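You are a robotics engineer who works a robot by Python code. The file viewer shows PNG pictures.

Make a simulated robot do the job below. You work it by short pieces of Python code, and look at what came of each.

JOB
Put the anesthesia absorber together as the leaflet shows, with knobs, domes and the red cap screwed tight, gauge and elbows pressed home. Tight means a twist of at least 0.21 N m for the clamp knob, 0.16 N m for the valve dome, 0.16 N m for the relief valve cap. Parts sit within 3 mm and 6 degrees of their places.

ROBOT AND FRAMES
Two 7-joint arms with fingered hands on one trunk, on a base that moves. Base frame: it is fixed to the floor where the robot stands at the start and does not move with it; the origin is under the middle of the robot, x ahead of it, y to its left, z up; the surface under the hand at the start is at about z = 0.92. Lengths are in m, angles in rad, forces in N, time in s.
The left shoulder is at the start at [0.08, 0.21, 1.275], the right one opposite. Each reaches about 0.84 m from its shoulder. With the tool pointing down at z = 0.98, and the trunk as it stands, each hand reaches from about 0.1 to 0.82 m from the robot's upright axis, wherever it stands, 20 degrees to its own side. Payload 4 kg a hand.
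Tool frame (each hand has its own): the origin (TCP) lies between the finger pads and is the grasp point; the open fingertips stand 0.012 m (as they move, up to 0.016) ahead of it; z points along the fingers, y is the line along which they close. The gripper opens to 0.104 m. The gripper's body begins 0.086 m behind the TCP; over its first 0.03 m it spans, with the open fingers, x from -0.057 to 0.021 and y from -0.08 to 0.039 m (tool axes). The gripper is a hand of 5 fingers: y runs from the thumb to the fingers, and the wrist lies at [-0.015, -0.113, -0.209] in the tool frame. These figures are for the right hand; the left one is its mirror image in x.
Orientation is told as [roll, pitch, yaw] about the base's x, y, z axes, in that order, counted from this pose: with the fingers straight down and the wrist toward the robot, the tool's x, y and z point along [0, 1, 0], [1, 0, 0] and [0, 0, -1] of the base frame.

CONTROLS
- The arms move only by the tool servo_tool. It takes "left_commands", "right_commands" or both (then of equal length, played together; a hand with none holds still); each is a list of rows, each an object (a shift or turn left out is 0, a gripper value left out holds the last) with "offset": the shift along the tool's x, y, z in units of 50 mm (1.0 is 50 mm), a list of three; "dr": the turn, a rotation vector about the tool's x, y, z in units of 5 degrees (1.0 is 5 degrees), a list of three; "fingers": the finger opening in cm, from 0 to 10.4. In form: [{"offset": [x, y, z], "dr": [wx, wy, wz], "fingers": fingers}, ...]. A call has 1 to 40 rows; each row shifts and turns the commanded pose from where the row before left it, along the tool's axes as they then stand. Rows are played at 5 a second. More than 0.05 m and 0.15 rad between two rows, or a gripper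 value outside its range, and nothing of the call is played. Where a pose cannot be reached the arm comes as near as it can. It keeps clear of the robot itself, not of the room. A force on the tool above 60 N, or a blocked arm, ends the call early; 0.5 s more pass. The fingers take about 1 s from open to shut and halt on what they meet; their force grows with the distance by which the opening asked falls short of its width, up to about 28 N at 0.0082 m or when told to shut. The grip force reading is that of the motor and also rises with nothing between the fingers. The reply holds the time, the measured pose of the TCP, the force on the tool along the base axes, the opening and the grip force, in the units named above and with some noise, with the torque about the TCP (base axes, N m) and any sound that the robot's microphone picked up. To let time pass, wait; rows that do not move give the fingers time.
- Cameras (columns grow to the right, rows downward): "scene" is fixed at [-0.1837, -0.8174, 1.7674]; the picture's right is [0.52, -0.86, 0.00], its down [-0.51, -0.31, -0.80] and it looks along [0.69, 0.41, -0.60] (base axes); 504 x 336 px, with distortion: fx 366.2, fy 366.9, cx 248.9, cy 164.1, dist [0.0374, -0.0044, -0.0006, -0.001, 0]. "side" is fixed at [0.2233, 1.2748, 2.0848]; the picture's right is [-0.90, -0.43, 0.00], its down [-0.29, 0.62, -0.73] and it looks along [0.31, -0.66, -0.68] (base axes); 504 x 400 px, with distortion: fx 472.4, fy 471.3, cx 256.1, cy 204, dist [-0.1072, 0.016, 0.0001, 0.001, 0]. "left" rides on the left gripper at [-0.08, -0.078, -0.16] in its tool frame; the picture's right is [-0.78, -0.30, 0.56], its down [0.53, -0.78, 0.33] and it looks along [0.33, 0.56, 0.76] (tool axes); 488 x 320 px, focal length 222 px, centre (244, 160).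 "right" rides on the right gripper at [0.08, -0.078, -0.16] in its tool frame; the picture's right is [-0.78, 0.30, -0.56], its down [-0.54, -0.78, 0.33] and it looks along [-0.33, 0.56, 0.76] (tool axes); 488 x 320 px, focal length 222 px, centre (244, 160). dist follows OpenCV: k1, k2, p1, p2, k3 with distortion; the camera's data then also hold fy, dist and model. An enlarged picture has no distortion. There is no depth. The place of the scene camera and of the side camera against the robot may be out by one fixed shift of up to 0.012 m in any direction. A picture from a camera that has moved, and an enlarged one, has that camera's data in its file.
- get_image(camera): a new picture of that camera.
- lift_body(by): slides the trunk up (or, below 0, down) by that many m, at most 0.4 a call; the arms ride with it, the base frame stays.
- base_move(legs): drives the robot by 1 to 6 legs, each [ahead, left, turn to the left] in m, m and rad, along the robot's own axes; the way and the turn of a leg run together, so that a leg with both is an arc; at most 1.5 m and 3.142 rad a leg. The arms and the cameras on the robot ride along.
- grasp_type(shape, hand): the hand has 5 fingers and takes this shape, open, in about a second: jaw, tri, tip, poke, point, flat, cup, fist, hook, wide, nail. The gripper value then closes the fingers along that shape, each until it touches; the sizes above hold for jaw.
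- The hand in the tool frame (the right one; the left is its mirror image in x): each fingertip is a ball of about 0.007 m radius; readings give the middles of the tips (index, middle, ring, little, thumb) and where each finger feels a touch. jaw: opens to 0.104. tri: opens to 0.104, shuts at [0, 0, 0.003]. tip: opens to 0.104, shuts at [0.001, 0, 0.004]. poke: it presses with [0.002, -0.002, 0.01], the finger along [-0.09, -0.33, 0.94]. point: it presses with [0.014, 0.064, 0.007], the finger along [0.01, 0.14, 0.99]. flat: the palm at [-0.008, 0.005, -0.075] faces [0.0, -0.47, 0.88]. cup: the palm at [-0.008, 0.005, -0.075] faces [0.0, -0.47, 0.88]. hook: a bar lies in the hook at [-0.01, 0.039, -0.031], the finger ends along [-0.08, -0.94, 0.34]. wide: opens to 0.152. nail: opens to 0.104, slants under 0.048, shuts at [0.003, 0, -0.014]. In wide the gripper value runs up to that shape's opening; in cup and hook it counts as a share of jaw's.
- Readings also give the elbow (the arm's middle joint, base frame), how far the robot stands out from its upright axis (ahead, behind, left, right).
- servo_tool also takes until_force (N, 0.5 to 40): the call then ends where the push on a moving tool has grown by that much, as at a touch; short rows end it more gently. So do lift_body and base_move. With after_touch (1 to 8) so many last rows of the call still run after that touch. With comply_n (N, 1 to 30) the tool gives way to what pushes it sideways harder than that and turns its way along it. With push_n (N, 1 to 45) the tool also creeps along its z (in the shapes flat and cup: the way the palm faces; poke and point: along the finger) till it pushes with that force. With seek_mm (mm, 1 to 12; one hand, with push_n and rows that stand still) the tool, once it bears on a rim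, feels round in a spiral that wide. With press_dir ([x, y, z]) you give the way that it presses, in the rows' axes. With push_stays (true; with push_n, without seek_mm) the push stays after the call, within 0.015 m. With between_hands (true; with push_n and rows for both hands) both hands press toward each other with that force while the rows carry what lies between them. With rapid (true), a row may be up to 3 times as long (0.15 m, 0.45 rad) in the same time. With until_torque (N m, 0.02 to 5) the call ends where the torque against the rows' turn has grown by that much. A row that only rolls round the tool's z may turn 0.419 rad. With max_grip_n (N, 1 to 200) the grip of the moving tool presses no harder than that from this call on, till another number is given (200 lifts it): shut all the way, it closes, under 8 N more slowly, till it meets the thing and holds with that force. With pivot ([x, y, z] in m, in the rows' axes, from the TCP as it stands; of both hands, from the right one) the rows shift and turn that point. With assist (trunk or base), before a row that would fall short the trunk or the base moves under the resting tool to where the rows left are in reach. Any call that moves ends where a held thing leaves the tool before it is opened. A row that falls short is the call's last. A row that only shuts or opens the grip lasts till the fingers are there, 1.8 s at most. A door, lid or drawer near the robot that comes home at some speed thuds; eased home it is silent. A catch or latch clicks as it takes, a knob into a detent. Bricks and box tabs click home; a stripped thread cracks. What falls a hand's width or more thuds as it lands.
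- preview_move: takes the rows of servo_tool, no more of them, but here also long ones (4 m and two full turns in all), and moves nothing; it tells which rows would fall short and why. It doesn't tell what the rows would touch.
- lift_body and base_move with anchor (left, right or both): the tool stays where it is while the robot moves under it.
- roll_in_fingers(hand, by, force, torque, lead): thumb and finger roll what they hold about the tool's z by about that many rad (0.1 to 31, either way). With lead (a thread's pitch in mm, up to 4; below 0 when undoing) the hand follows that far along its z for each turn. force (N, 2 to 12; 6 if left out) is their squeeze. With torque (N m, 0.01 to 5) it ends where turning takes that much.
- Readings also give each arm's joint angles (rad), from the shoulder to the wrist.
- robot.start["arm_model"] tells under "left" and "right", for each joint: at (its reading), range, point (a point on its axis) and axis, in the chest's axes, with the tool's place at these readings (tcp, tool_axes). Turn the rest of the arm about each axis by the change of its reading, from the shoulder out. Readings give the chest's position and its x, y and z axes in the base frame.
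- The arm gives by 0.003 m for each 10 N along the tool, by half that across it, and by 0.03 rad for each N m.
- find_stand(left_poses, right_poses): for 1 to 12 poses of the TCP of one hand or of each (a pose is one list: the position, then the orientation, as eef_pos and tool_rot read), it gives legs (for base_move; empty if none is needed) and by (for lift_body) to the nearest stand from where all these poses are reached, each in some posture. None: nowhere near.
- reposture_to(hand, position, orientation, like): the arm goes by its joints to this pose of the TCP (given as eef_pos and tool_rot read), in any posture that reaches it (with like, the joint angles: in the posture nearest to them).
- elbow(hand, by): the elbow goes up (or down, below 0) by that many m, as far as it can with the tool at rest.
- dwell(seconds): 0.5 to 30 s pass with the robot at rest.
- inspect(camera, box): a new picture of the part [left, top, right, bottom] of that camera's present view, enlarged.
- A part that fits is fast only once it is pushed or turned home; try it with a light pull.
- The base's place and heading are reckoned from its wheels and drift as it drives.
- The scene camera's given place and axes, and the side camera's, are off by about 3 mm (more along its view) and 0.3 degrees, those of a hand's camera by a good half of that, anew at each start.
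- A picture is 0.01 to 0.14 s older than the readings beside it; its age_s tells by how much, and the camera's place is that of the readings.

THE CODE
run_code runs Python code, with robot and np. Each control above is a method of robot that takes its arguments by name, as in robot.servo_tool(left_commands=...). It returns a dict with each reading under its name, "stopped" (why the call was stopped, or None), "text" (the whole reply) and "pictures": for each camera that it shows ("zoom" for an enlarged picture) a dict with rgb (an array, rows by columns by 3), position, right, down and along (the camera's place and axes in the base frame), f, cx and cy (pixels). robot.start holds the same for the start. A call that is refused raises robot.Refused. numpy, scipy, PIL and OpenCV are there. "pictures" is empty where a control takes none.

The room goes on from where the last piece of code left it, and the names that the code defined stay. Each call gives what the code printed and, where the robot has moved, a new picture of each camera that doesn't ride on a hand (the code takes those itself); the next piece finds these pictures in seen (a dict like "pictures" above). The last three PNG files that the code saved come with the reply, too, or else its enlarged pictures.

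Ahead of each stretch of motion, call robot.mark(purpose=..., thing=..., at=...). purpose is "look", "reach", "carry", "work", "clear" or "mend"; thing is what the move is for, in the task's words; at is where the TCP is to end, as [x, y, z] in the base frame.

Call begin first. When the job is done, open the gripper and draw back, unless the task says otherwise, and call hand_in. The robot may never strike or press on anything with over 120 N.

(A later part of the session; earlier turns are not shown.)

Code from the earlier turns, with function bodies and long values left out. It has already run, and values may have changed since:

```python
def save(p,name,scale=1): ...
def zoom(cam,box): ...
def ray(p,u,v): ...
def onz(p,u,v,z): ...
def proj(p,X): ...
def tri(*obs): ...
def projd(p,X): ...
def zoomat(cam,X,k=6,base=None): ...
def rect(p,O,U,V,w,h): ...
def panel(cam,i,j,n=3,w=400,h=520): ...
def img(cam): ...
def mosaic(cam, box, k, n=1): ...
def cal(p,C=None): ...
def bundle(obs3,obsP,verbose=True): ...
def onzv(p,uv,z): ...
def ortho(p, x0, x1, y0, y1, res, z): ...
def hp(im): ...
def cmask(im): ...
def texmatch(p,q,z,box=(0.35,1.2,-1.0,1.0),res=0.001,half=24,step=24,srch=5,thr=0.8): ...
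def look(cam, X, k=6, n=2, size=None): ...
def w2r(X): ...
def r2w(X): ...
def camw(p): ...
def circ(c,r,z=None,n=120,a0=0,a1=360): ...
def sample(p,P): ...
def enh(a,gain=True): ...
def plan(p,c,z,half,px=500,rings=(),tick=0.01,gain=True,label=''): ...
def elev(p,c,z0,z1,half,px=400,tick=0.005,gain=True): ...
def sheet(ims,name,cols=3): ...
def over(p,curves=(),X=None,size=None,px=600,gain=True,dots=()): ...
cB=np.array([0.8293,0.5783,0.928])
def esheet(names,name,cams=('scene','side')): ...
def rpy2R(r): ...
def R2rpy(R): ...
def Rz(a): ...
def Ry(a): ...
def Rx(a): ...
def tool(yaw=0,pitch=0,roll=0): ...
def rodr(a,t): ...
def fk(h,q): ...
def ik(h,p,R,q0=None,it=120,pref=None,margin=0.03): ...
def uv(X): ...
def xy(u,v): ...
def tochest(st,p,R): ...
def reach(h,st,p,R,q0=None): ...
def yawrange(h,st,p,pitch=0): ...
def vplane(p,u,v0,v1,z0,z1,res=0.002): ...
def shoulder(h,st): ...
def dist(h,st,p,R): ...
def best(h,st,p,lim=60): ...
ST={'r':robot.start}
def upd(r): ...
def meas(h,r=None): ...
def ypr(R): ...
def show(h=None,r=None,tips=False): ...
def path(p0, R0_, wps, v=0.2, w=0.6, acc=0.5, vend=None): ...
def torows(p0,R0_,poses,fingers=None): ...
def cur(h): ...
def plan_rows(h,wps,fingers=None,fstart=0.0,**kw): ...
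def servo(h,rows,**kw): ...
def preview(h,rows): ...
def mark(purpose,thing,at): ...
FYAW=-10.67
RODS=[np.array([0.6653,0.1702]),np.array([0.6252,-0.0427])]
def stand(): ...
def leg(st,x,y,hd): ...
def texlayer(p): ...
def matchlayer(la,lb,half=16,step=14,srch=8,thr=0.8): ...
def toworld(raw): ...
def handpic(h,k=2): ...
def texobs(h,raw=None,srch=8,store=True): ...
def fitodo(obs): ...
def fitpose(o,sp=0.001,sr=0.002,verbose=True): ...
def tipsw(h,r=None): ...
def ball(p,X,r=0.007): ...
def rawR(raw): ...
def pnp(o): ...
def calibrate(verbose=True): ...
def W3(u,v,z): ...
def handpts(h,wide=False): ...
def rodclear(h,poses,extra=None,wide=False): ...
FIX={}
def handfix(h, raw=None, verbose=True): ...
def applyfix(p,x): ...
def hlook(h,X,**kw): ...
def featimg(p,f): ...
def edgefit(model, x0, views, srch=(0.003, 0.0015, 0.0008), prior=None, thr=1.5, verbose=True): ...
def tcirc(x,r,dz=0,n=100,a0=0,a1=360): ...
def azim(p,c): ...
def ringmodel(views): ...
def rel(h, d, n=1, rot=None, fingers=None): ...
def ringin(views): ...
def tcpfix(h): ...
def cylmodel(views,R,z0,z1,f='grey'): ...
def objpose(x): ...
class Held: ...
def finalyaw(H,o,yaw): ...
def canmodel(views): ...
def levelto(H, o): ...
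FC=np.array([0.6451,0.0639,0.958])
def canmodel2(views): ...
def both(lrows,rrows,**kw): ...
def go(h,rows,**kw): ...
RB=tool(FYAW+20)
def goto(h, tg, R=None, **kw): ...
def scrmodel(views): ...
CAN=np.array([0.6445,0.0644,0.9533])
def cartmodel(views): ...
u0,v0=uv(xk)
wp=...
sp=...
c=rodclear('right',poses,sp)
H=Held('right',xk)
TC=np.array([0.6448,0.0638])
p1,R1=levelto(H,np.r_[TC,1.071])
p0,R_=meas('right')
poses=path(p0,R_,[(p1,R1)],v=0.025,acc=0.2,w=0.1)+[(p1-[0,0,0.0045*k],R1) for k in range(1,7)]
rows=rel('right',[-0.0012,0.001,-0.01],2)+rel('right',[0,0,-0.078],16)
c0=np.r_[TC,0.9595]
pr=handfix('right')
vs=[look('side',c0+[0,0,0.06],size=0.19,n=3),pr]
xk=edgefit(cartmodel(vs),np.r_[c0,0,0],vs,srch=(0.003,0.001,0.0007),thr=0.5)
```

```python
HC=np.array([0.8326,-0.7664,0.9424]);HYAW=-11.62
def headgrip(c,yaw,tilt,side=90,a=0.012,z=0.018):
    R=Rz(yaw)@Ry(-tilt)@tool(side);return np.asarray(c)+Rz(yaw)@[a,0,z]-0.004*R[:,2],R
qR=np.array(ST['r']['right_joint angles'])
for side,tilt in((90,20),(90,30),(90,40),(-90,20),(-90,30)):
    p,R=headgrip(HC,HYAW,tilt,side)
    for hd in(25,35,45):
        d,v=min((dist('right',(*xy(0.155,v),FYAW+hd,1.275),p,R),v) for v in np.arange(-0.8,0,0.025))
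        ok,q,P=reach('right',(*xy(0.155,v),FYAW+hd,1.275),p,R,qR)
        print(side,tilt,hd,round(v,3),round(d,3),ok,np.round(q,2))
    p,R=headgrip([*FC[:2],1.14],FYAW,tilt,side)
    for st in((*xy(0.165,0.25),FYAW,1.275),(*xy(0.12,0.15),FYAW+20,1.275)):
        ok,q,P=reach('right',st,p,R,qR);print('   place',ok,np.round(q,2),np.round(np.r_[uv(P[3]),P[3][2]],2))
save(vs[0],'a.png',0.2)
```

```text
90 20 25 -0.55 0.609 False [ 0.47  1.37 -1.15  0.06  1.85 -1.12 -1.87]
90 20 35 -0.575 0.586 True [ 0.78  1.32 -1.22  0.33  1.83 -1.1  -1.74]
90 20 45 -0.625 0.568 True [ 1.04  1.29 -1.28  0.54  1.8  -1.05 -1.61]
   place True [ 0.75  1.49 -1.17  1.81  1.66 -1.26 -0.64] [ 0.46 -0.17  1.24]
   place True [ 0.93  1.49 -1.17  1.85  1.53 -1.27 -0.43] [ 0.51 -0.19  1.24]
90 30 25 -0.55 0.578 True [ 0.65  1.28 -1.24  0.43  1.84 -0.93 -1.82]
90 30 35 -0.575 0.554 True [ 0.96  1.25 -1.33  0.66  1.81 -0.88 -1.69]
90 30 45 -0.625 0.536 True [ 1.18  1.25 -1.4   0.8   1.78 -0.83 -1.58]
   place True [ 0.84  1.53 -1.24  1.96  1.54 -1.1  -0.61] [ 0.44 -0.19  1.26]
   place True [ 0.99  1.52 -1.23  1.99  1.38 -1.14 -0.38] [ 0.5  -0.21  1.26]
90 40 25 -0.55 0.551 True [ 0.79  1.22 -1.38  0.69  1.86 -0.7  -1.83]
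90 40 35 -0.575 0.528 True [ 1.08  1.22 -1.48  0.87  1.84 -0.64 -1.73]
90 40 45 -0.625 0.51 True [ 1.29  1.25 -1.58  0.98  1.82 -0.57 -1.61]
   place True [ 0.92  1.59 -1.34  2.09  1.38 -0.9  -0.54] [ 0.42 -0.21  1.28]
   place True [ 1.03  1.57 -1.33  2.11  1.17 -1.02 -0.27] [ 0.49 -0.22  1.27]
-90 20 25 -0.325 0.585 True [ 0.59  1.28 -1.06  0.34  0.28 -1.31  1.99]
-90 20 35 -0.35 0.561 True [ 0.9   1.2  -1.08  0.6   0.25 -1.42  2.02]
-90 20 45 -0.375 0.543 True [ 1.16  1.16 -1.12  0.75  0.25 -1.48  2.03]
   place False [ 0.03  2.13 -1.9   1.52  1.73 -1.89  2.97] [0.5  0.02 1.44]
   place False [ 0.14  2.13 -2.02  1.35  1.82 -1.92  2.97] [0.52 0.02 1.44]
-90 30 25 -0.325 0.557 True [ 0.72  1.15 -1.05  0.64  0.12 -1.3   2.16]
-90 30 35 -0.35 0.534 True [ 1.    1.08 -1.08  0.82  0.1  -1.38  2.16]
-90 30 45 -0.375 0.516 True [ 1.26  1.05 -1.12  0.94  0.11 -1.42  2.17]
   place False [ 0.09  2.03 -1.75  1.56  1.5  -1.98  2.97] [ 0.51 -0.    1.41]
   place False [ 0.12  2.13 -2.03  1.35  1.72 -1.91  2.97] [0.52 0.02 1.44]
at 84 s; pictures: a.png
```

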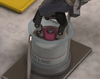

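```python
mark('reach','second gasket',np.r_[cB[:2],0.926])
r=upd(robot.grasp_type(shape='wide',hand='left'))
pl=handfix('left');pt,Rt=tcpfix('left');print(pt,meas('left')[0])
vs=[look(c,cB,size=0.17,n=2) for c in('scene','side')]+[pl]
xb=edgefit(ringmodel(vs),cB,vs);cB=xb.copy()
tg=np.r_[cB[:2],0.9355]-0.004*RB[:,0]+0.0003*RB[:,1]
lrows=goto('left',tg,RB,v=0.08,acc=0.25,fingers=13.6)
pH,RH=headgrip(HC,HYAW,30)
st=stand();Rb=Rz(st[2])
RP=Rb@Rz(-(FYAW+35))@RH;pP=Rb@[0.62,-0.43,1.10]+[st[0],st[1],0]
p0,R_=meas('right')
rrows,poses=plan_rows('right',[(p0+[0,0,0.045],R_),(p0+[-0.005,-0.025,0.095],tool(FYAW+15)),(W3(0.63,0.0,1.14),Rz(FYAW)@Rz(-10)@Ry(-10)@tool(40)),(pP,RP)],v=0.2,acc=0.35,fingers=4.0,fstart=0.6)
rrows=[dict(fingers=5.0)]+rrows
c=rodclear('right',poses);print(c,uv(pP));assert c>0.01
lrows=[dict(offset=[0,0,0])]*(len(rrows)-len(lrows))+lrows
r=both(lrows,rrows);show(tips=True)
pl=handfix('left');pt,Rt=tcpfix('left');print(pt,tg)
T=np.array(r['left_fingertips'])@Rt.T+pt
vs=[look(c,cB,size=0.19,n=2) for c in('scene','side')]+[pl]
sheet([over(p,[circ(cB,0.061,n=300)]+[ball(p,t) for t in T[[0,1,4]]],X=cB+[0,0,0.01],size=0.2,px=500) for p in vs],'a.png')
```

```text
left n 112 map-minus-seen mm [0.07 0.53] mad [0.24 0.19] at [0.88 0.51]
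left cam shift mm [ 0.26  0.68 -0.72] rot mrad [-1.41 -0.41  2.26] res 0.19
[0.8322 0.5757 0.9832] [0.832  0.5751 0.984 ]
fit [0.8291 0.5783 0.9288] n 681 inl 441 sd mm [0.03 0.03 0.03]
0.0258 [ 0.7145 -0.2007]
left p [0.8295 0.5724 0.9362] ypr [9.2  0.23 0.29] F [0.2, -0.6, 0.1] T [-0.03, 0.0, 0.01] w 0.1354 g 0.0 elb [0.428 0.527 1.074] q [ 0.81  0.88 -0.53  0.97  0.42 -1.12 -0.02]
   tips [[-6.4, 74.0, -6.2], [10.8, 75.3, -5.1], [26.3, 76.0, -9.7], [44.5, 71.1, -31.1], [0.9, -74.5, -7.4]]
right p [ 0.6631 -0.3346  1.0998] ypr [ 43.63   0.4  -29.85] F [-0.5, 0.2, -0.3] T [-0.03, -0.05, 0.03] w 0.0396 g 0.0 elb [ 0.238 -0.301  1.181] q [ 1.09  1.28 -1.06  1.21  1.4  -1.17 -1.18]
   tips [[9.2, 27.0, 3.6], [-8.9, 26.4, 4.0], [-25.4, -7.2, -55.0], [-37.3, -8.4, -61.2], [-0.4, -27.6, 2.4]]
t 90.4 chest z 1.2769 ["left joints allow a turn about the tool's z of: [0.873, -1.571]", "right joints allow a turn about the tool's z of: [4.189, -1.92]"]
left n 122 map-minus-seen mm [ 1.82 -0.04] mad [0.2  0.18] at [0.95 0.65]
left cam shift mm [1.53 0.07 0.3 ] rot mrad [-1.52 -1.28  0.4 ] res 0.14
[0.8312 0.5722 0.9364] [0.8301 0.5744 0.9355]
at 90 s; pictures: scene, side, a.png
```

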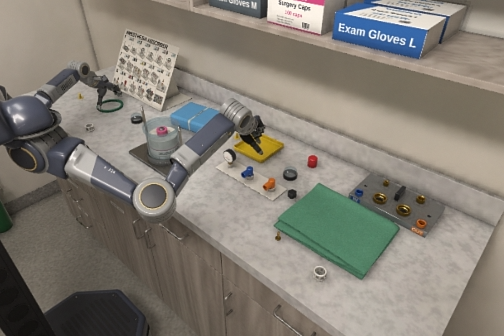

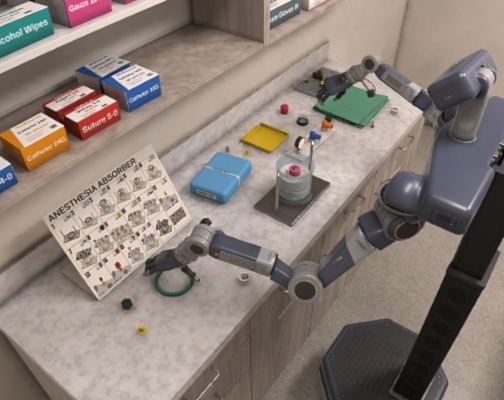

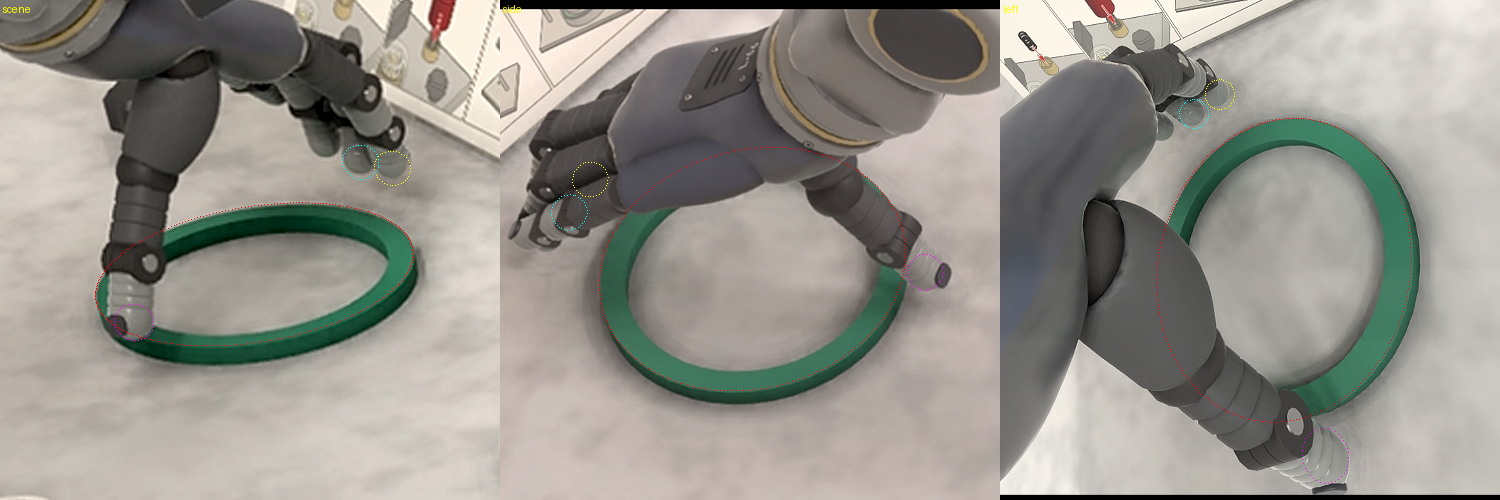

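```python
tg=np.r_[cB[:2],0.9260]-0.004*RB[:,0]+0.0003*RB[:,1]
rows=goto('left',tg,RB,v=0.05,acc=0.2)+[dict(fingers=11.0)]
r=servo('left',rows,max_grip_n=12);show('left',tips=True)
mark('carry','second gasket',np.r_[CAN[:2],1.075])
r=servo('left',rel('left',[0,0,0.004])+rel('left',[0,0,0.016],2));show('left',tips=True)
pl=handfix('left');c0=cB+[0,0,0.02]
vs=[look(c,c0,size=0.19,n=2) for c in('scene','side')]+[pl]
xb=edgefit(ringmodel(vs),np.r_[c0,0,0],vs)
H=Held('left',xb);print(H.o)
vc=[look(c,np.r_[FC[:2],1.02],size=0.19,n=3) for c in('scene','side')]
def cantop(views):
    cm=cylmodel(views,0.061,0.02,0.085,'blue')
    def m(x,vi):
        a=azim(views[vi],x)
        return cm(x,vi)+[(tcirc(x,0.067,0.114,70,a+95,a+265),'blue',0)]
    return m
xcan=edgefit(cantop(vc),CAN,vc,srch=(0.002,0.001,0.0007),thr=0.4)
sheet([over(vs[2],[tcirc(xb,0.061,n=300)],X=c0,size=0.2,px=450)]+[over(p,[tcirc(xcan,0.067,0.114,n=300)],X=np.r_[FC[:2],1.04],size=0.17,px=450) for p in vc],'a.png')
```

```text
left p [0.8291 0.5754 0.9267] ypr [9.2 0.  0. ] F [0.2, -0.1, -0.4] T [-0.04, -0.01, 0.01] w 0.1192 g 11.9 elb [0.421 0.524 1.069] q [ 0.81  0.87 -0.53  0.95  0.43 -1.09 -0.04]
   tips [[-6.2, 65.5, -2.0], [11.6, 66.9, -1.3], [27.2, 63.1, -2.5], [43.0, 60.2, -20.6], [-0.5, -65.3, -1.7]]
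t 92.2 chest z 1.2769 ['left_touch: [[-0.0056, 0.0605, -0.0008], [0.0103, 0.0607, -0.0011], [0.0244, 0.0579, -0.0005], -, [0.001, -0.0588, -0.0008]]', "left joints allow a turn about the tool's z of: [0.873, -1.571]"]
left p [0.8288 0.5735 0.9459] ypr [9.2 0.  0. ] F [-0.1, 0.6, 0.2] T [0.03, -0.02, -0.03] w 0.1173 g 12.0 elb [0.424 0.527 1.073] q [ 0.81  0.89 -0.52  0.98  0.43 -1.14 -0.03]
   tips [[-6.3, 66.4, -0.6], [11.3, 67.7, -0.4], [27.8, 63.2, -0.7], [43.3, 58.3, -19.3], [-1.1, -63.5, -1.3]]
t 93.2 chest z 1.2769 ['left_touch: [[-0.0048, 0.0614, 0.0009], [0.0102, 0.0622, 0.0001], [0.0256, 0.0576, -0.0002], -, [-0.0005, -0.0595, -0.0008]]', "left joints allow a turn about the tool's z of: [0.873, -1.571]"]
left n 94 map-minus-seen mm [ 0.51 -1.26] mad [0.19 0.51] at [0.94 0.62]
left cam shift mm [ 0.76 -0.98 -0.74] rot mrad [-0.34 -1.39 -0.23] res 0.17
fit [0.8321 0.5782 0.947  0.0281 0.0082] n 466 inl 301 sd mm [0.04 0.03 0.04 0.87 0.77]
[ 0.0041  0.0039 -0.0011]
fit [0.6446 0.0644 0.953 ] n 203 inl 176 sd mm [0.04 0.05 0.03]
at 93 s; pictures: scene, side, a.png
```

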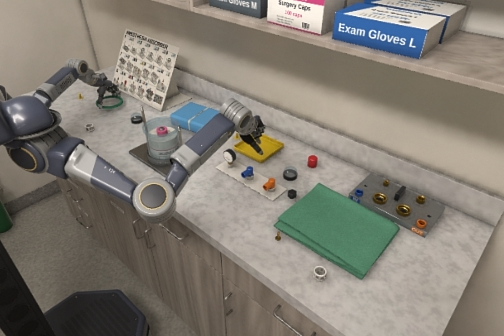

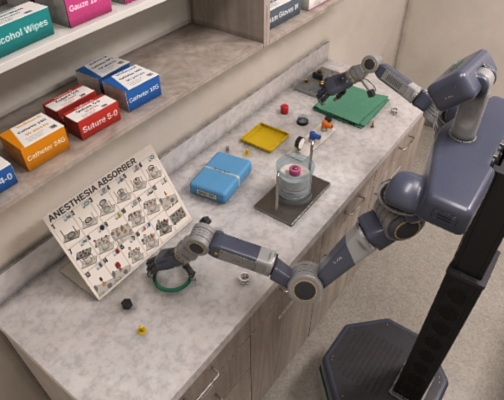

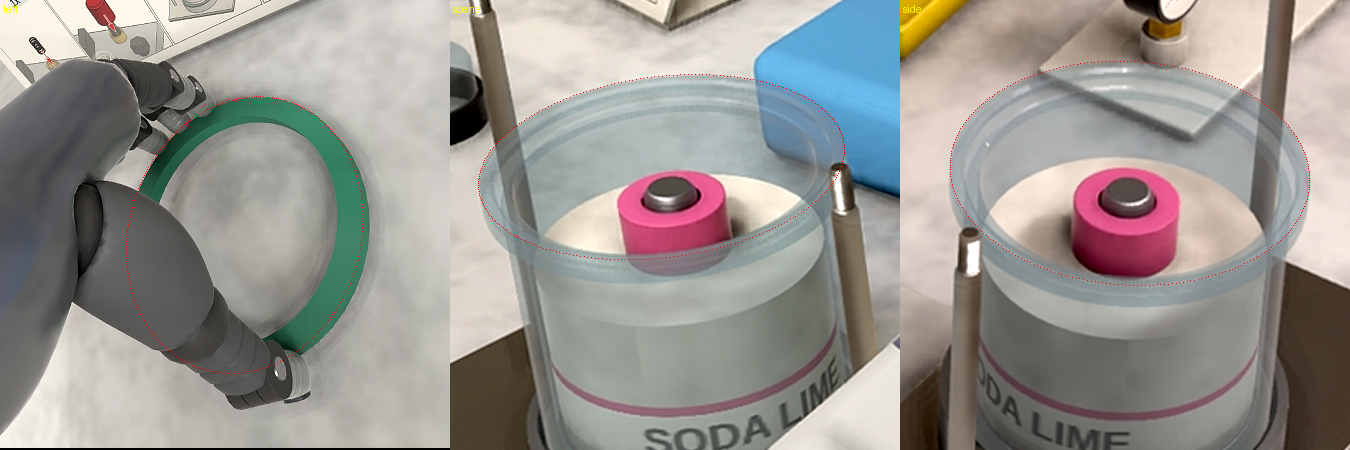

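```python
u0,v0=uv(xb);CAN=np.array([0.6446,0.0644,0.9532])
wp=[finalyaw(H,W3(0.685,0.64,1.02),FYAW+15),finalyaw(H,W3(0.64,0.42,1.132),FYAW+5),finalyaw(H,W3(0.622,0.21,1.134),FYAW),finalyaw(H,np.r_[CAN[:2],1.081],FYAW)]
rows,poses=plan_rows('left',wp,v=0.17,acc=0.25)
sp=H.pts(np.vstack([circ([0,0,-0.008],rr,n=48) for rr in(0.061,0.051)]))
c=rodclear('left',poses,sp,True);print(len(rows),c);assert c>0.009
r=go('left',rows);show('left',tips=True)
c0=np.r_[CAN[:2],1.081]
pl=handfix('left')
vs=[look(c,c0,size=0.18,n=3) for c in('scene','side')]+[pl]
xb=edgefit(ringmodel(vs),np.r_[c0,0,0],vs,srch=(0.005,0.003,0.0015,0.0008))
sheet([over(p,[tcirc(xb,0.061,n=300),tcirc(xb,0.051,n=300),tcirc(CAN,0.067,0.114,n=300)],X=c0,size=0.18,px=550) for p in vs],'a.png')
```

```text
24 0.0116
STOPPED: stopped in row 18 (left hand): the held thing left the tool; the commanded pose is now the measured one
left p [0.6702 0.1751 1.1327] ypr [-8.56 -0.34 -1.49] F [-0.1, -0.4, 0.6] T [-0.02, -0.03, -0.01] w 0.1094 g 0.1 elb [0.501 0.398 1.11 ] q [ 0.18  1.04 -0.68  1.73  0.35 -1.96  0.7 ]
   tips [[-5.6, 62.1, 1.4], [10.5, 61.7, 3.3], [27.3, 62.5, -1.4], [43.3, 58.3, -19.3], [-0.4, -62.7, -0.7]]
t 97.2 chest z 1.2749 ["left joints allow a turn about the tool's z of: [2.618, -2.094]", 'heard: thud', 'stopped in row 18 (left hand): the held thing left the tool; the commanded pose is now the measured one']
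left n 235 map-minus-seen mm [ 0.79 -2.22] mad [0.23 0.46] at [0.8  0.21]
left cam shift mm [ 0.01 -2.96  0.83] rot mrad [ 0.88 -0.61  1.1 ] res 0.16
fit [ 0.6394  0.0693  1.0854 -0.0487 -0.0077] n 191 inl 118 sd mm [0.04 0.06 0.06 1.77 2.08]
at 97 s; pictures: scene, side, a.png
```

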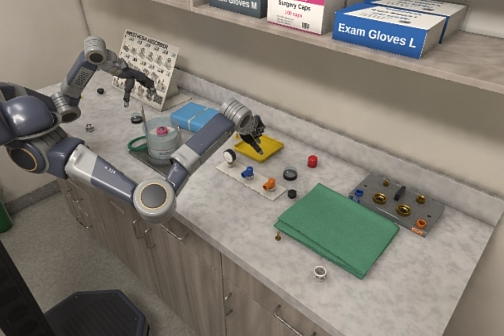

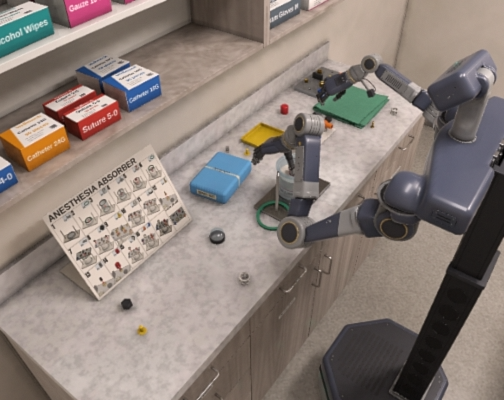

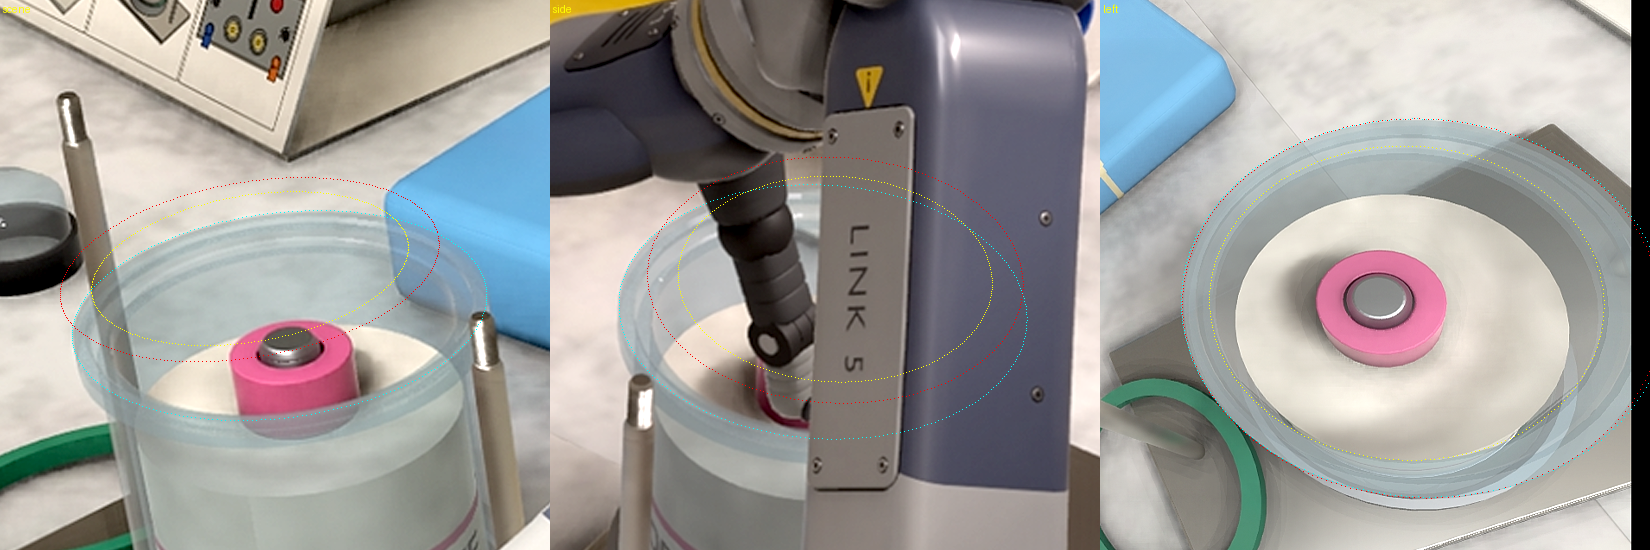

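```python
c0=np.array([0.655,0.215,0.935])
vs=[look(c,c0,size=0.22,n=3) for c in('scene','side')]+[pl]
sheet([over(p,[],X=c0,size=0.22,px=600) for p in vs]+[plan(p,c0,0.935,0.1,px=600) for p in vs],'a.png')
```

```text
at 97 s; pictures: a.png
```

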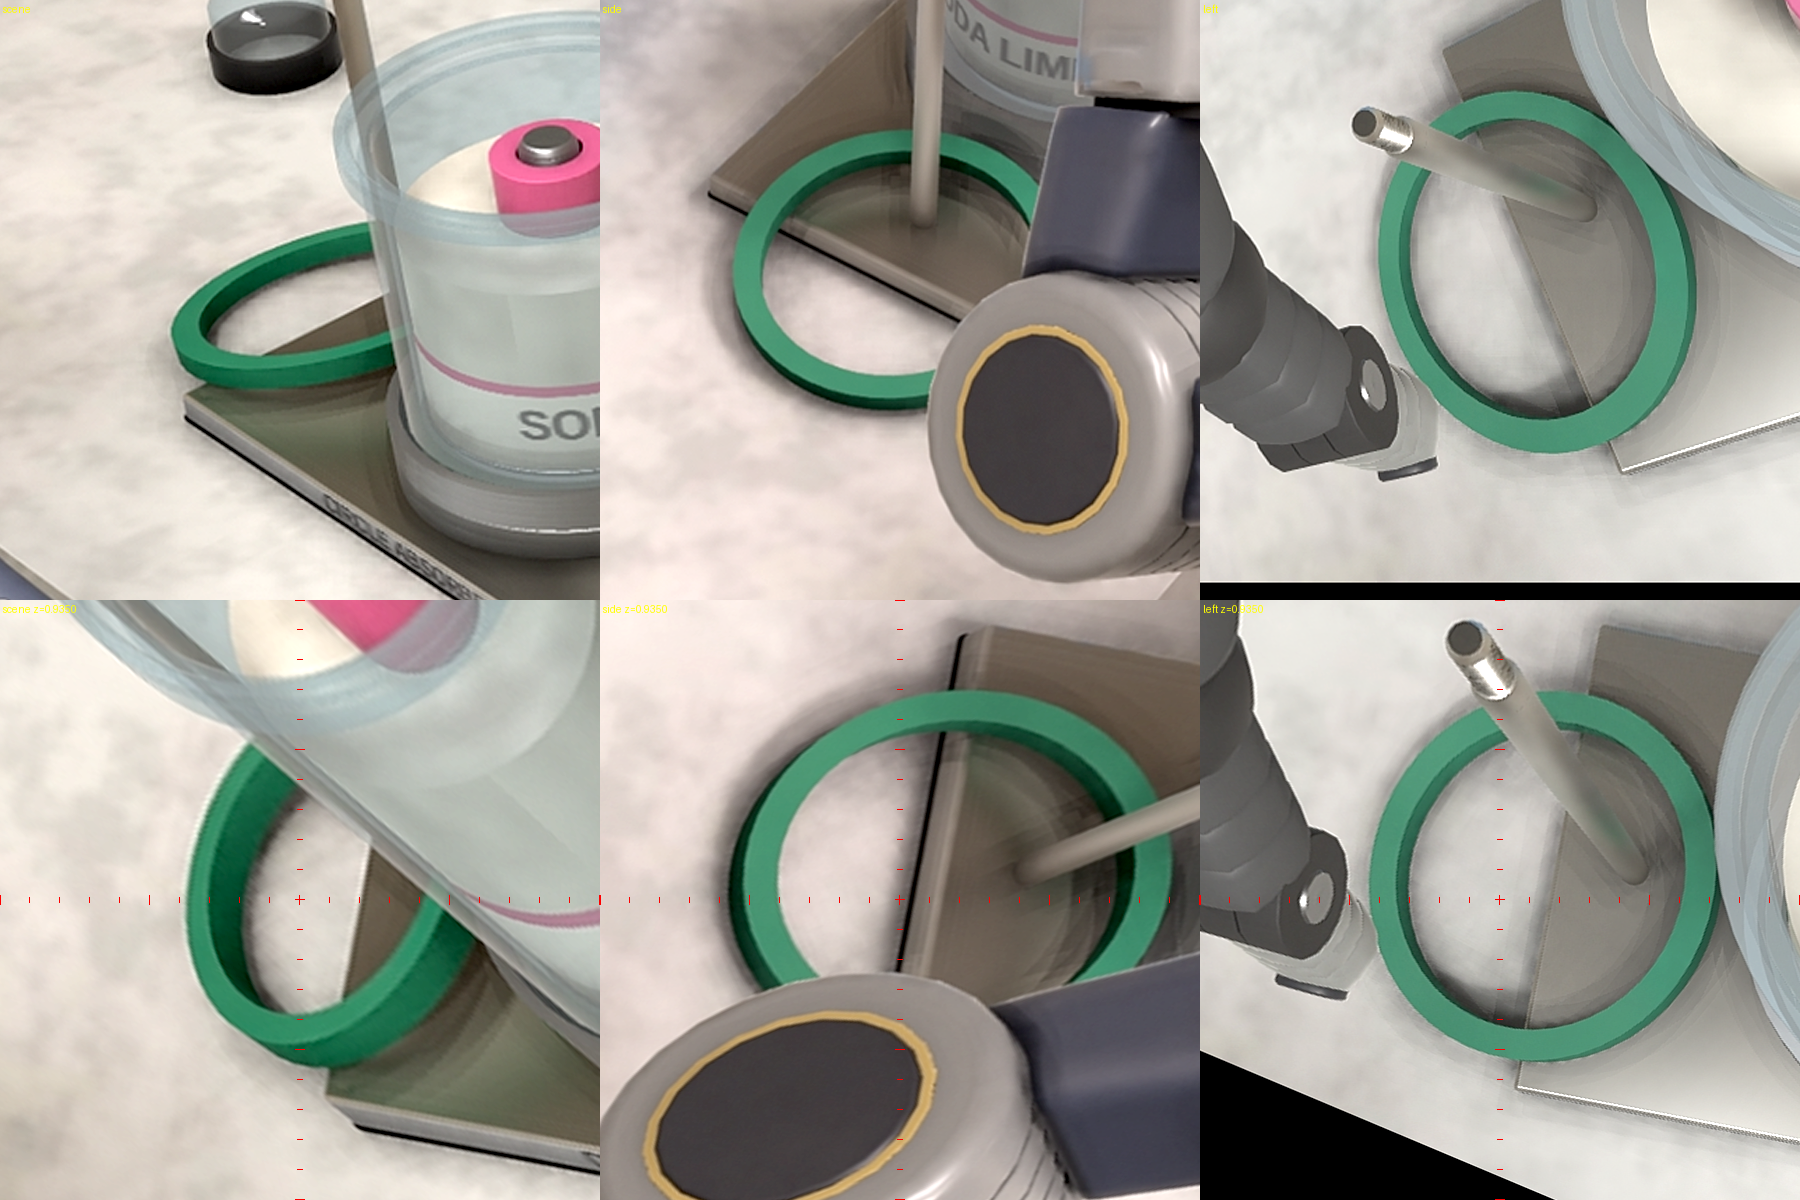

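```python
xb=edgefit(ringmodel(vs),np.r_[0.660,0.198,0.941,-0.2,0.03],vs,srch=(0.008,0.005,0.003,0.0015,0.0008))
o,Rb_=objpose(xb);print(uv(xb),np.degrees(np.hypot(xb[3],xb[4])))
for a in range(60,220,15):
    P=o+Rb_@(Rz(a+FYAW)@[0.056,0,-0.008]);print(a,np.round(uv(P),4),round(P[2],4),'rod',round(np.linalg.norm(P[:2]-RODS[0]),3))
sheet([over(p,[tcirc(xb,0.061,n=300),tcirc(xb,0.051,n=300)],X=c0,size=0.22,px=450) for p in vs],'a.png')
```

```text
fit [ 0.6623  0.2015  0.9401 -0.1966  0.0312] n 551 inl 402 sd mm [0.03 0.03 0.03 0.66 0.74]
[0.61   0.3273] 11.402978810394158
60 [0.6375 0.3736] 0.9229 rod 0.079
75 [0.624  0.3789] 0.9217 rod 0.082
90 [0.6095 0.3807] 0.9212 rod 0.084
105 [0.595  0.3786] 0.9215 rod 0.085
120 [0.5815 0.373 ] 0.9225 rod 0.084
135 [0.57   0.3641] 0.9242 rod 0.083
150 [0.5612 0.3526] 0.9265 rod 0.08
165 [0.5558 0.3393] 0.9291 rod 0.076
180 [0.554  0.3251] 0.932 rod 0.071
195 [0.5561 0.3109] 0.9348 rod 0.064
210 [0.5618 0.2978] 0.9375 rod 0.057
at 97 s; pictures: a.png
```

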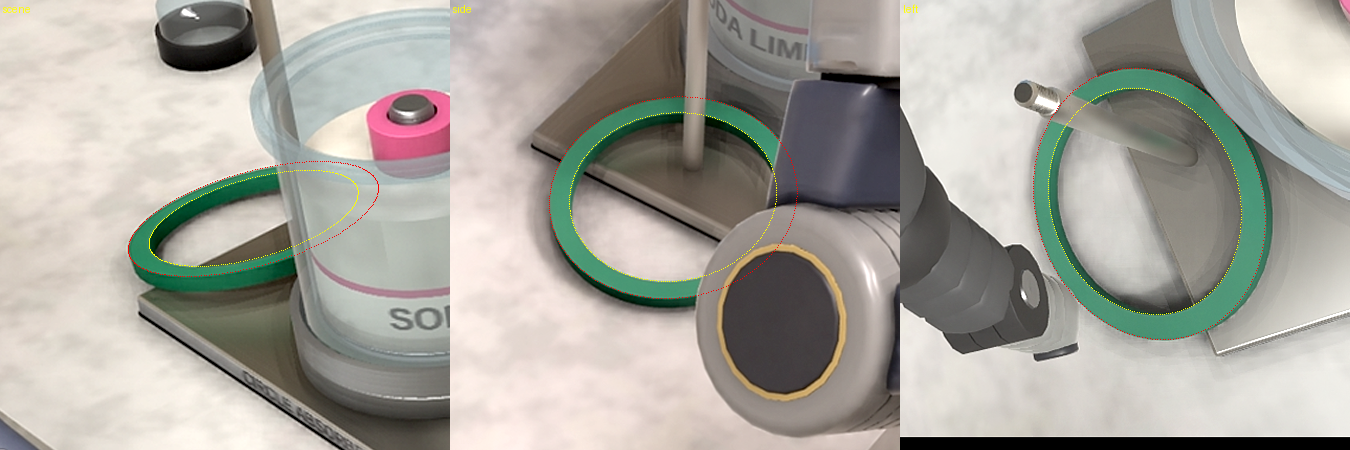

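```python
def handpts(h,wide=False):
    s=-1 if h=='left' else 1
    ymax,ymin=(0.094,-0.092) if wide==True else ((0.074,-0.068) if wide=='open' else (0.052,-0.055))
    P=[[s*x,y,z] for x in np.linspace(-0.058,0.024,6) for y in np.linspace(-0.03,ymax,7) for z in(-0.12,-0.08,-0.04)]
    P+=[[s*x,y,z] for x in np.linspace(-0.058 if wide==True else -0.018,0.018,4) for y in np.linspace(-0.03,ymax if wide else 0.035,7) for z in(-0.015,0.01)]
    P+=[[s*x,y,z] for x in(-0.012,0.012) for y in np.linspace(ymin,-0.02,4) for z in(-0.12,-0.08,-0.04)]
    P+=[[s*0.08+a,-0.078+b,-0.16+c] for a in(-0.02,0.02) for b in(-0.02,0.02) for c in(-0.02,0.02)]
    return np.array(P)
Rg=Rb_@tool(FYAW-35)
g=o+Rb_@(Rz(145+FYAW)@[0.0557,0,-0.0045]);tg=g-0.004*Rg[:,2];print(g,uv(g),ypr(Rg))
mark('mend','second gasket',tg)
r=upd(robot.grasp_type(shape='tri',hand='left'))
p0,R_=meas('left')
rows,poses=plan_rows('left',[(W3(0.575,0.36,1.13),tool(FYAW-15)),(W3(0.555,0.385,1.05),Rg),(tg-0.03*Rg[:,2],Rg)],v=0.16,acc=0.3,fingers=2.8)
c=rodclear('left',poses);print(c);assert c>0.005
r=go('left',rows);show('left',tips=True)
pl=handfix('left');pt,Rt=tcpfix('left');print(pt,tg-0.03*Rg[:,2])
T=np.array(r['left_fingertips'])@Rt.T+pt
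vs=[look(c,g,size=0.14,n=2) for c in('scene','side')]+[pl]
sheet([over(p,[tcirc(xb,0.061,n=300),tcirc(xb,0.051,n=300)]+[ball(p,t) for t in T[[0,1,4]]],X=g+[0,0,0.015],size=0.14,px=500) for p in vs],'a.png')
```

```text
[0.6231 0.2398 0.9291] [0.564  0.3572] [-45.1245  -6.7782  -9.1913]
0.0091
left p [0.6257 0.2478 0.9622] ypr [-45.58  -6.88  -9.17] F [-0.4, -0.5, 0.4] T [0.0, 0.0, 0.05] w 0.029 g 0.0 elb [0.321 0.453 0.991] q [ 0.8   0.37 -0.77  1.83  0.77 -1.44 -0.38]
   tips [[-9.4, 21.0, 4.2], [9.2, 21.6, 4.5], [25.1, -6.8, -55.3], [35.7, -8.7, -61.7], [-0.5, -22.2, 2.7]]
t 101.7 chest z 1.2755 ["left joints allow a turn about the tool's z of: [2.967, -1.571]"]
left n 17 map-minus-seen mm [-0.73  0.52] mad [0.36 0.74] at [0.54 0.15]
left cam shift mm [-0.82  1.82  1.7 ] rot mrad [-0.87  0.89  0.88] res 0.25
[0.6248 0.2495 0.9638] [0.6242 0.2464 0.9625]
at 102 s; pictures: scene, side, a.png
```

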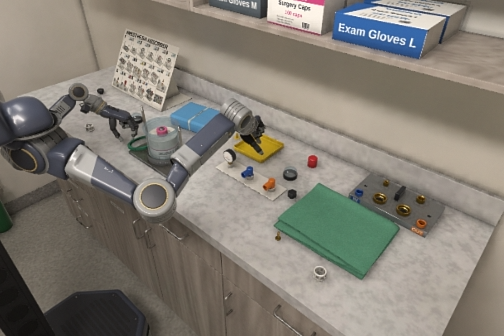

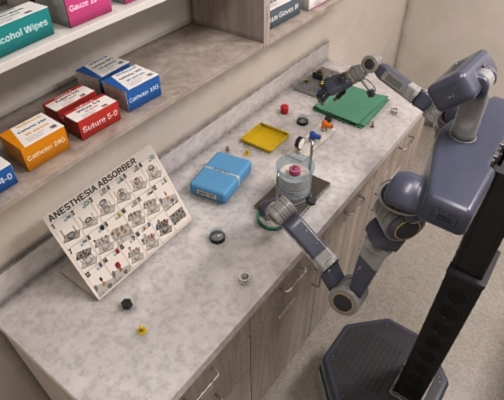

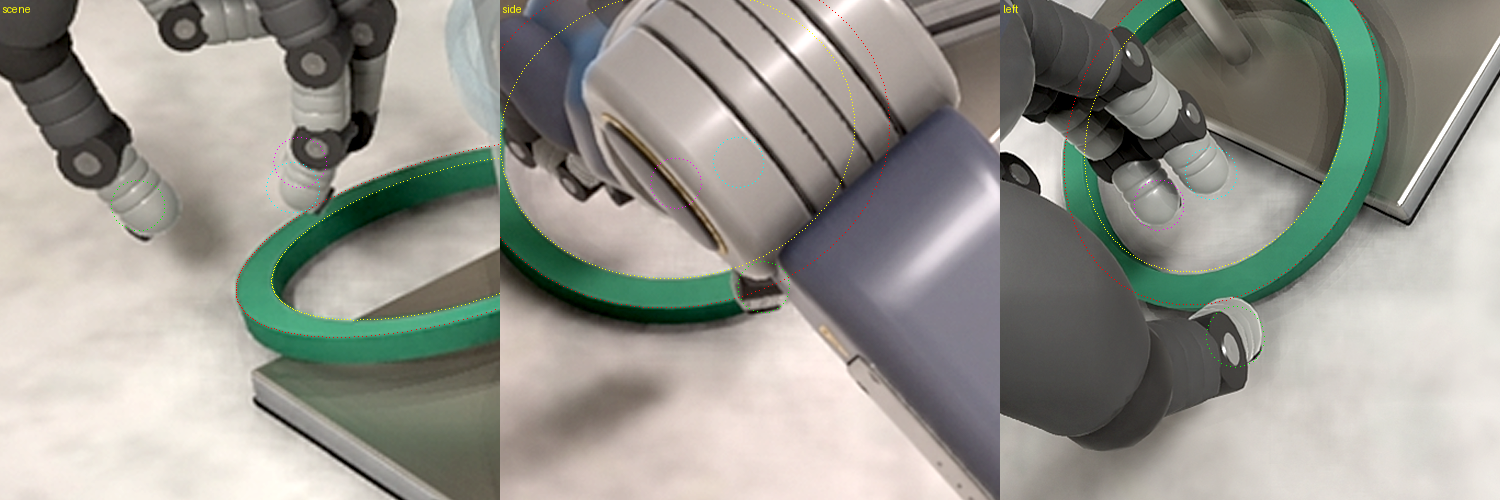

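```python
p0,R_=meas('left');pt=np.array([0.626,0.2474,0.9622])
rows,_=plan_rows('left',[(p0+tg+[0,0,0.0005]-pt,R_)],v=0.06,acc=0.2)
r=servo('left',rows+[dict(fingers=0.0)],max_grip_n=20);show('left',tips=True)
pl=handfix('left');FIX['left']=np.zeros(6);pl=toworld(handpic('left',3))
vs=[look(c,o,size=0.19,n=2) for c in('scene','side')]+[pl]
xb=edgefit(ringmodel(vs),xb,vs,srch=(0.004,0.002,0.001))
H=Held('left',xb);print(H.o,H.R[:,2])
sheet([over(p,[tcirc(xb,0.061,n=300),tcirc(xb,0.051,n=300)],X=g+[0,0,0.005],size=0.1,px=500) for p in (vs[0],vs[2])],'a.png')
```

```text
left p [0.6229 0.2412 0.9349] ypr [-45.58  -6.88  -9.17] F [-0.4, 0.0, 0.1] T [0.01, 0.02, 0.0] w 0.005 g 19.6 elb [0.302 0.443 0.984] q [ 0.81  0.29 -0.79  1.79  0.73 -1.38 -0.45]
   tips [[-10.0, 8.1, 4.3], [8.9, 7.3, 2.4], [25.3, -8.4, -61.8], [35.5, -8.2, -67.2], [0.8, -11.9, 2.4]]
t 104.8 chest z 1.2755 ['left_touch: [[-0.0098, 0.0026, 0.004], [0.0096, 0.0023, 0.0029], -, -, [-0.0009, -0.008, 0.0033]]', "left joints allow a turn about the tool's z of: [2.967, -1.745]"]
left n 5 map-minus-seen mm [-0.33 -0.29] mad [0.07 0.16] at [0.55 0.19]
left cam shift mm [-0.28 -0.1   0.2 ] rot mrad [-0.28  0.26 -0.2 ] res 0.08
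fit [ 0.6613  0.2036  0.9395 -0.1695  0.0369] n 360 inl 259 sd mm [0.05 0.04 0.04 0.85 0.76]
[0.0014 0.0539 0.0016] [-0.0152  0.0238 -0.9996]
at 105 s; pictures: scene, side, a.png
```

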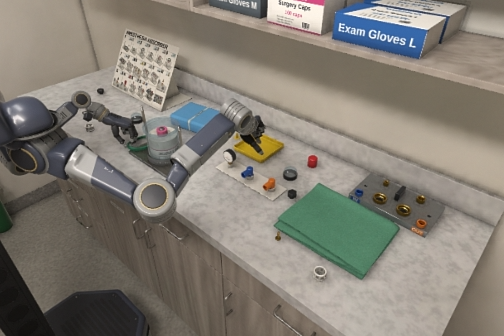

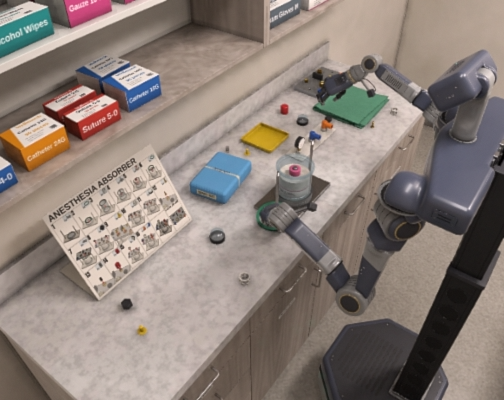

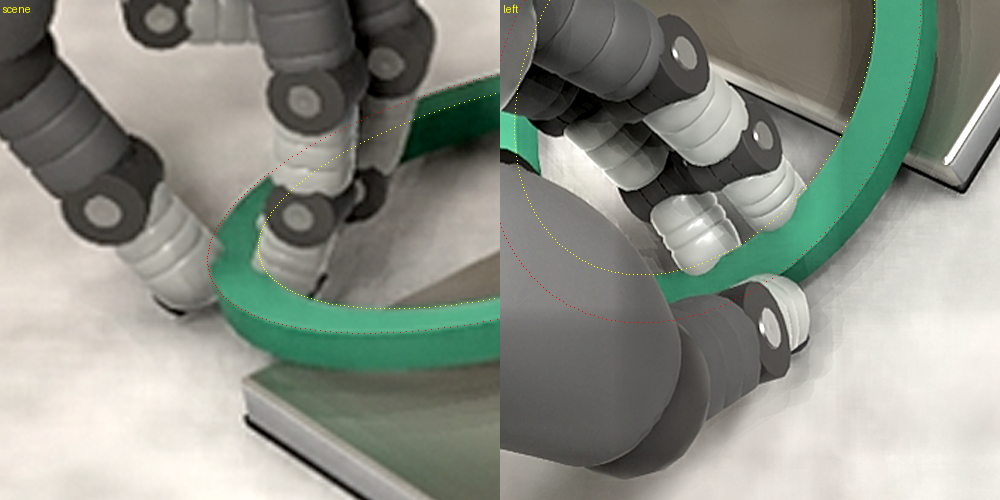

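```python
p1,R1=levelto(H,W3(0.612,0.331,0.972))
p0,R_=meas('left')
rows,poses=plan_rows('left',[(p0+[0,0,0.012],R_),(p1,R1)],v=0.06,acc=0.2,w=0.3)
c=rodclear('left',poses);print(c)
r=go('left',rows);show('left',tips=True)
pl=toworld(handpic('left',3));c0=W3(0.612,0.331,0.972)
vs=[look(c,c0,size=0.19,n=2) for c in('scene','side')]+[pl]
xb=edgefit(ringmodel(vs),np.r_[c0,0,0],vs,srch=(0.006,0.004,0.002,0.001))
H=Held('left',xb);print(H.o,H.R[:,2],uv(xb))
sheet([over(p,[tcirc(xb,0.061,n=300),tcirc(xb,0.051,n=300)],X=c0,size=0.18,px=450) for p in vs],'a.png')
```

```text
0.023
left p [0.6279 0.2423 0.9714] ypr [-46.09  -1.49  -1.09] F [-0.9, 0.4, 0.4] T [-0.01, 0.02, -0.01] w 0.0049 g 19.8 elb [0.346 0.459 0.995] q [ 0.7   0.44 -0.82  1.87  0.6  -1.51 -0.26]
   tips [[-10.0, 8.1, 4.3], [9.0, 8.3, 4.4], [25.3, -4.4, -64.9], [37.0, -4.4, -71.4], [0.8, -11.9, 2.4]]
t 106.7 chest z 1.2755 ['left_touch: [[-0.0097, 0.0028, 0.0043], [0.0096, 0.0022, 0.003], -, -, [-0.0008, -0.006, 0.0028]]', "left joints allow a turn about the tool's z of: [3.142, -1.396]"]
fit [0.6655 0.2039 0.97   0.0172 0.0244] n 393 inl 305 sd mm [0.04 0.04 0.04 0.74 0.61]
[0.0006 0.0537 0.0027] [-0.0134  0.0553 -0.9984] [0.6127 0.3304]
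at 107 s; pictures: scene, side, a.png
```

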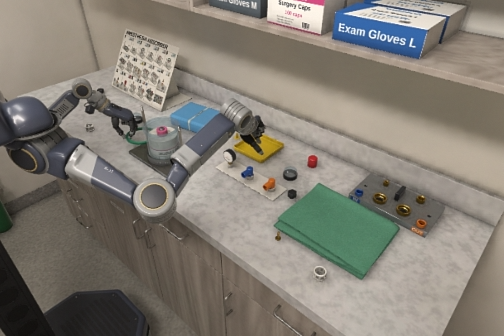

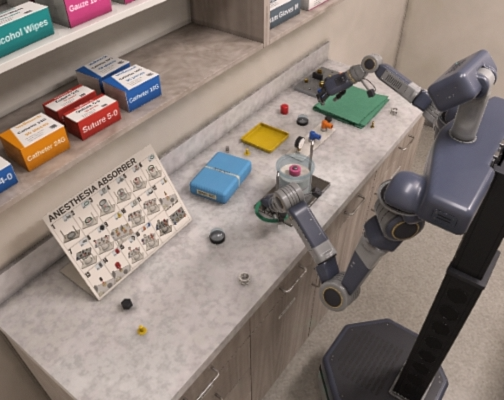

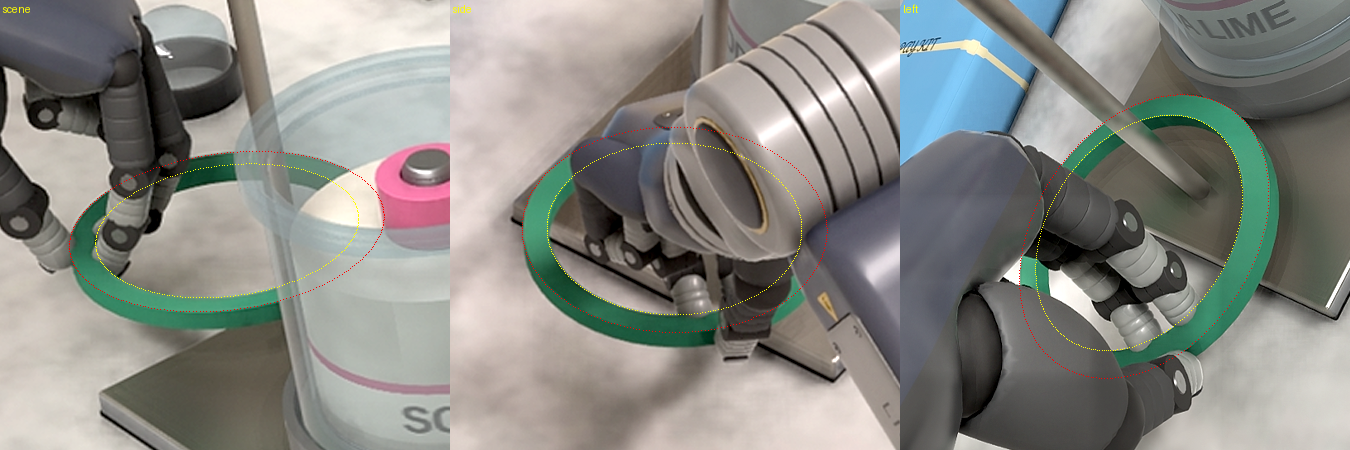

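```python
p0,R_=meas('left')
wp=[finalyaw(H,W3(0.6127,0.331,1.05),FYAW-35),finalyaw(H,W3(0.6127,0.331,1.133),FYAW-35),finalyaw(H,W3(0.614,0.31,1.146),FYAW-34),finalyaw(H,W3(0.619,0.203,1.14),FYAW-26),finalyaw(H,np.r_[CAN[:2],1.085],FYAW-25)]
rows,poses=plan_rows('left',wp,v=0.12,acc=0.25)
sp=H.pts(np.vstack([circ([0,0,-0.008],rr,n=48) for rr in(0.061,0.051)]))
c=rodclear('left',poses,sp);print(len(rows),c);assert c>0.009
mark('carry','second gasket',wp[-1][0]-[0,0,0.007])
r=go('left',rows);show('left',tips=True)
c0=np.r_[CAN[:2],1.085]
pl=handfix('left')
vs=[look(c,c0,size=0.18,n=3) for c in('scene','side')]+[pl]
xb=edgefit(ringmodel(vs),np.r_[c0,0,0],vs,srch=(0.005,0.003,0.0015,0.0008))
sheet([over(p,[tcirc(xb,0.061,n=300),tcirc(xb,0.051,n=300),tcirc(CAN,0.067,0.114,n=300)],X=c0,size=0.18,px=550) for p in vs],'a.png')
```

```text
18 0.0117
left p [0.5999 0.0958 1.0852] ypr [-35.66  -3.27  -0.69] F [-0.4, 0.2, 0.2] T [0.01, -0.02, 0.02] w 0.004 g 20.2 elb [0.489 0.412 1.09 ] q [ 0.22  0.95 -0.93  1.86  0.52 -1.69  0.6 ]
   tips [[-8.3, 8.0, 4.8], [10.9, 7.6, 3.7], [25.3, -4.4, -64.9], [37.0, -4.4, -71.4], [-0.5, -12.2, 2.9]]
t 110.7 chest z 1.2754 ['left_touch: [[-0.0092, 0.0042, 0.0034], [0.0108, 0.0017, 0.0046], -, -, [0.0003, -0.008, 0.0033]]', "left joints allow a turn about the tool's z of: [3.316, -2.443]"]
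left n 47 map-minus-seen mm [-0.42 -0.69] mad [0.53 0.57] at [0.66 0.05]
left cam shift mm [-0.39 -0.02  0.54] rot mrad [-2.    0.31  1.75] res 0.22
fit [0.6471 0.0685 1.0831 0.0222 0.0122] n 489 inl 376 sd mm [0.04 0.04 0.03 0.67 0.58]
at 111 s; pictures: scene, side, a.png
```

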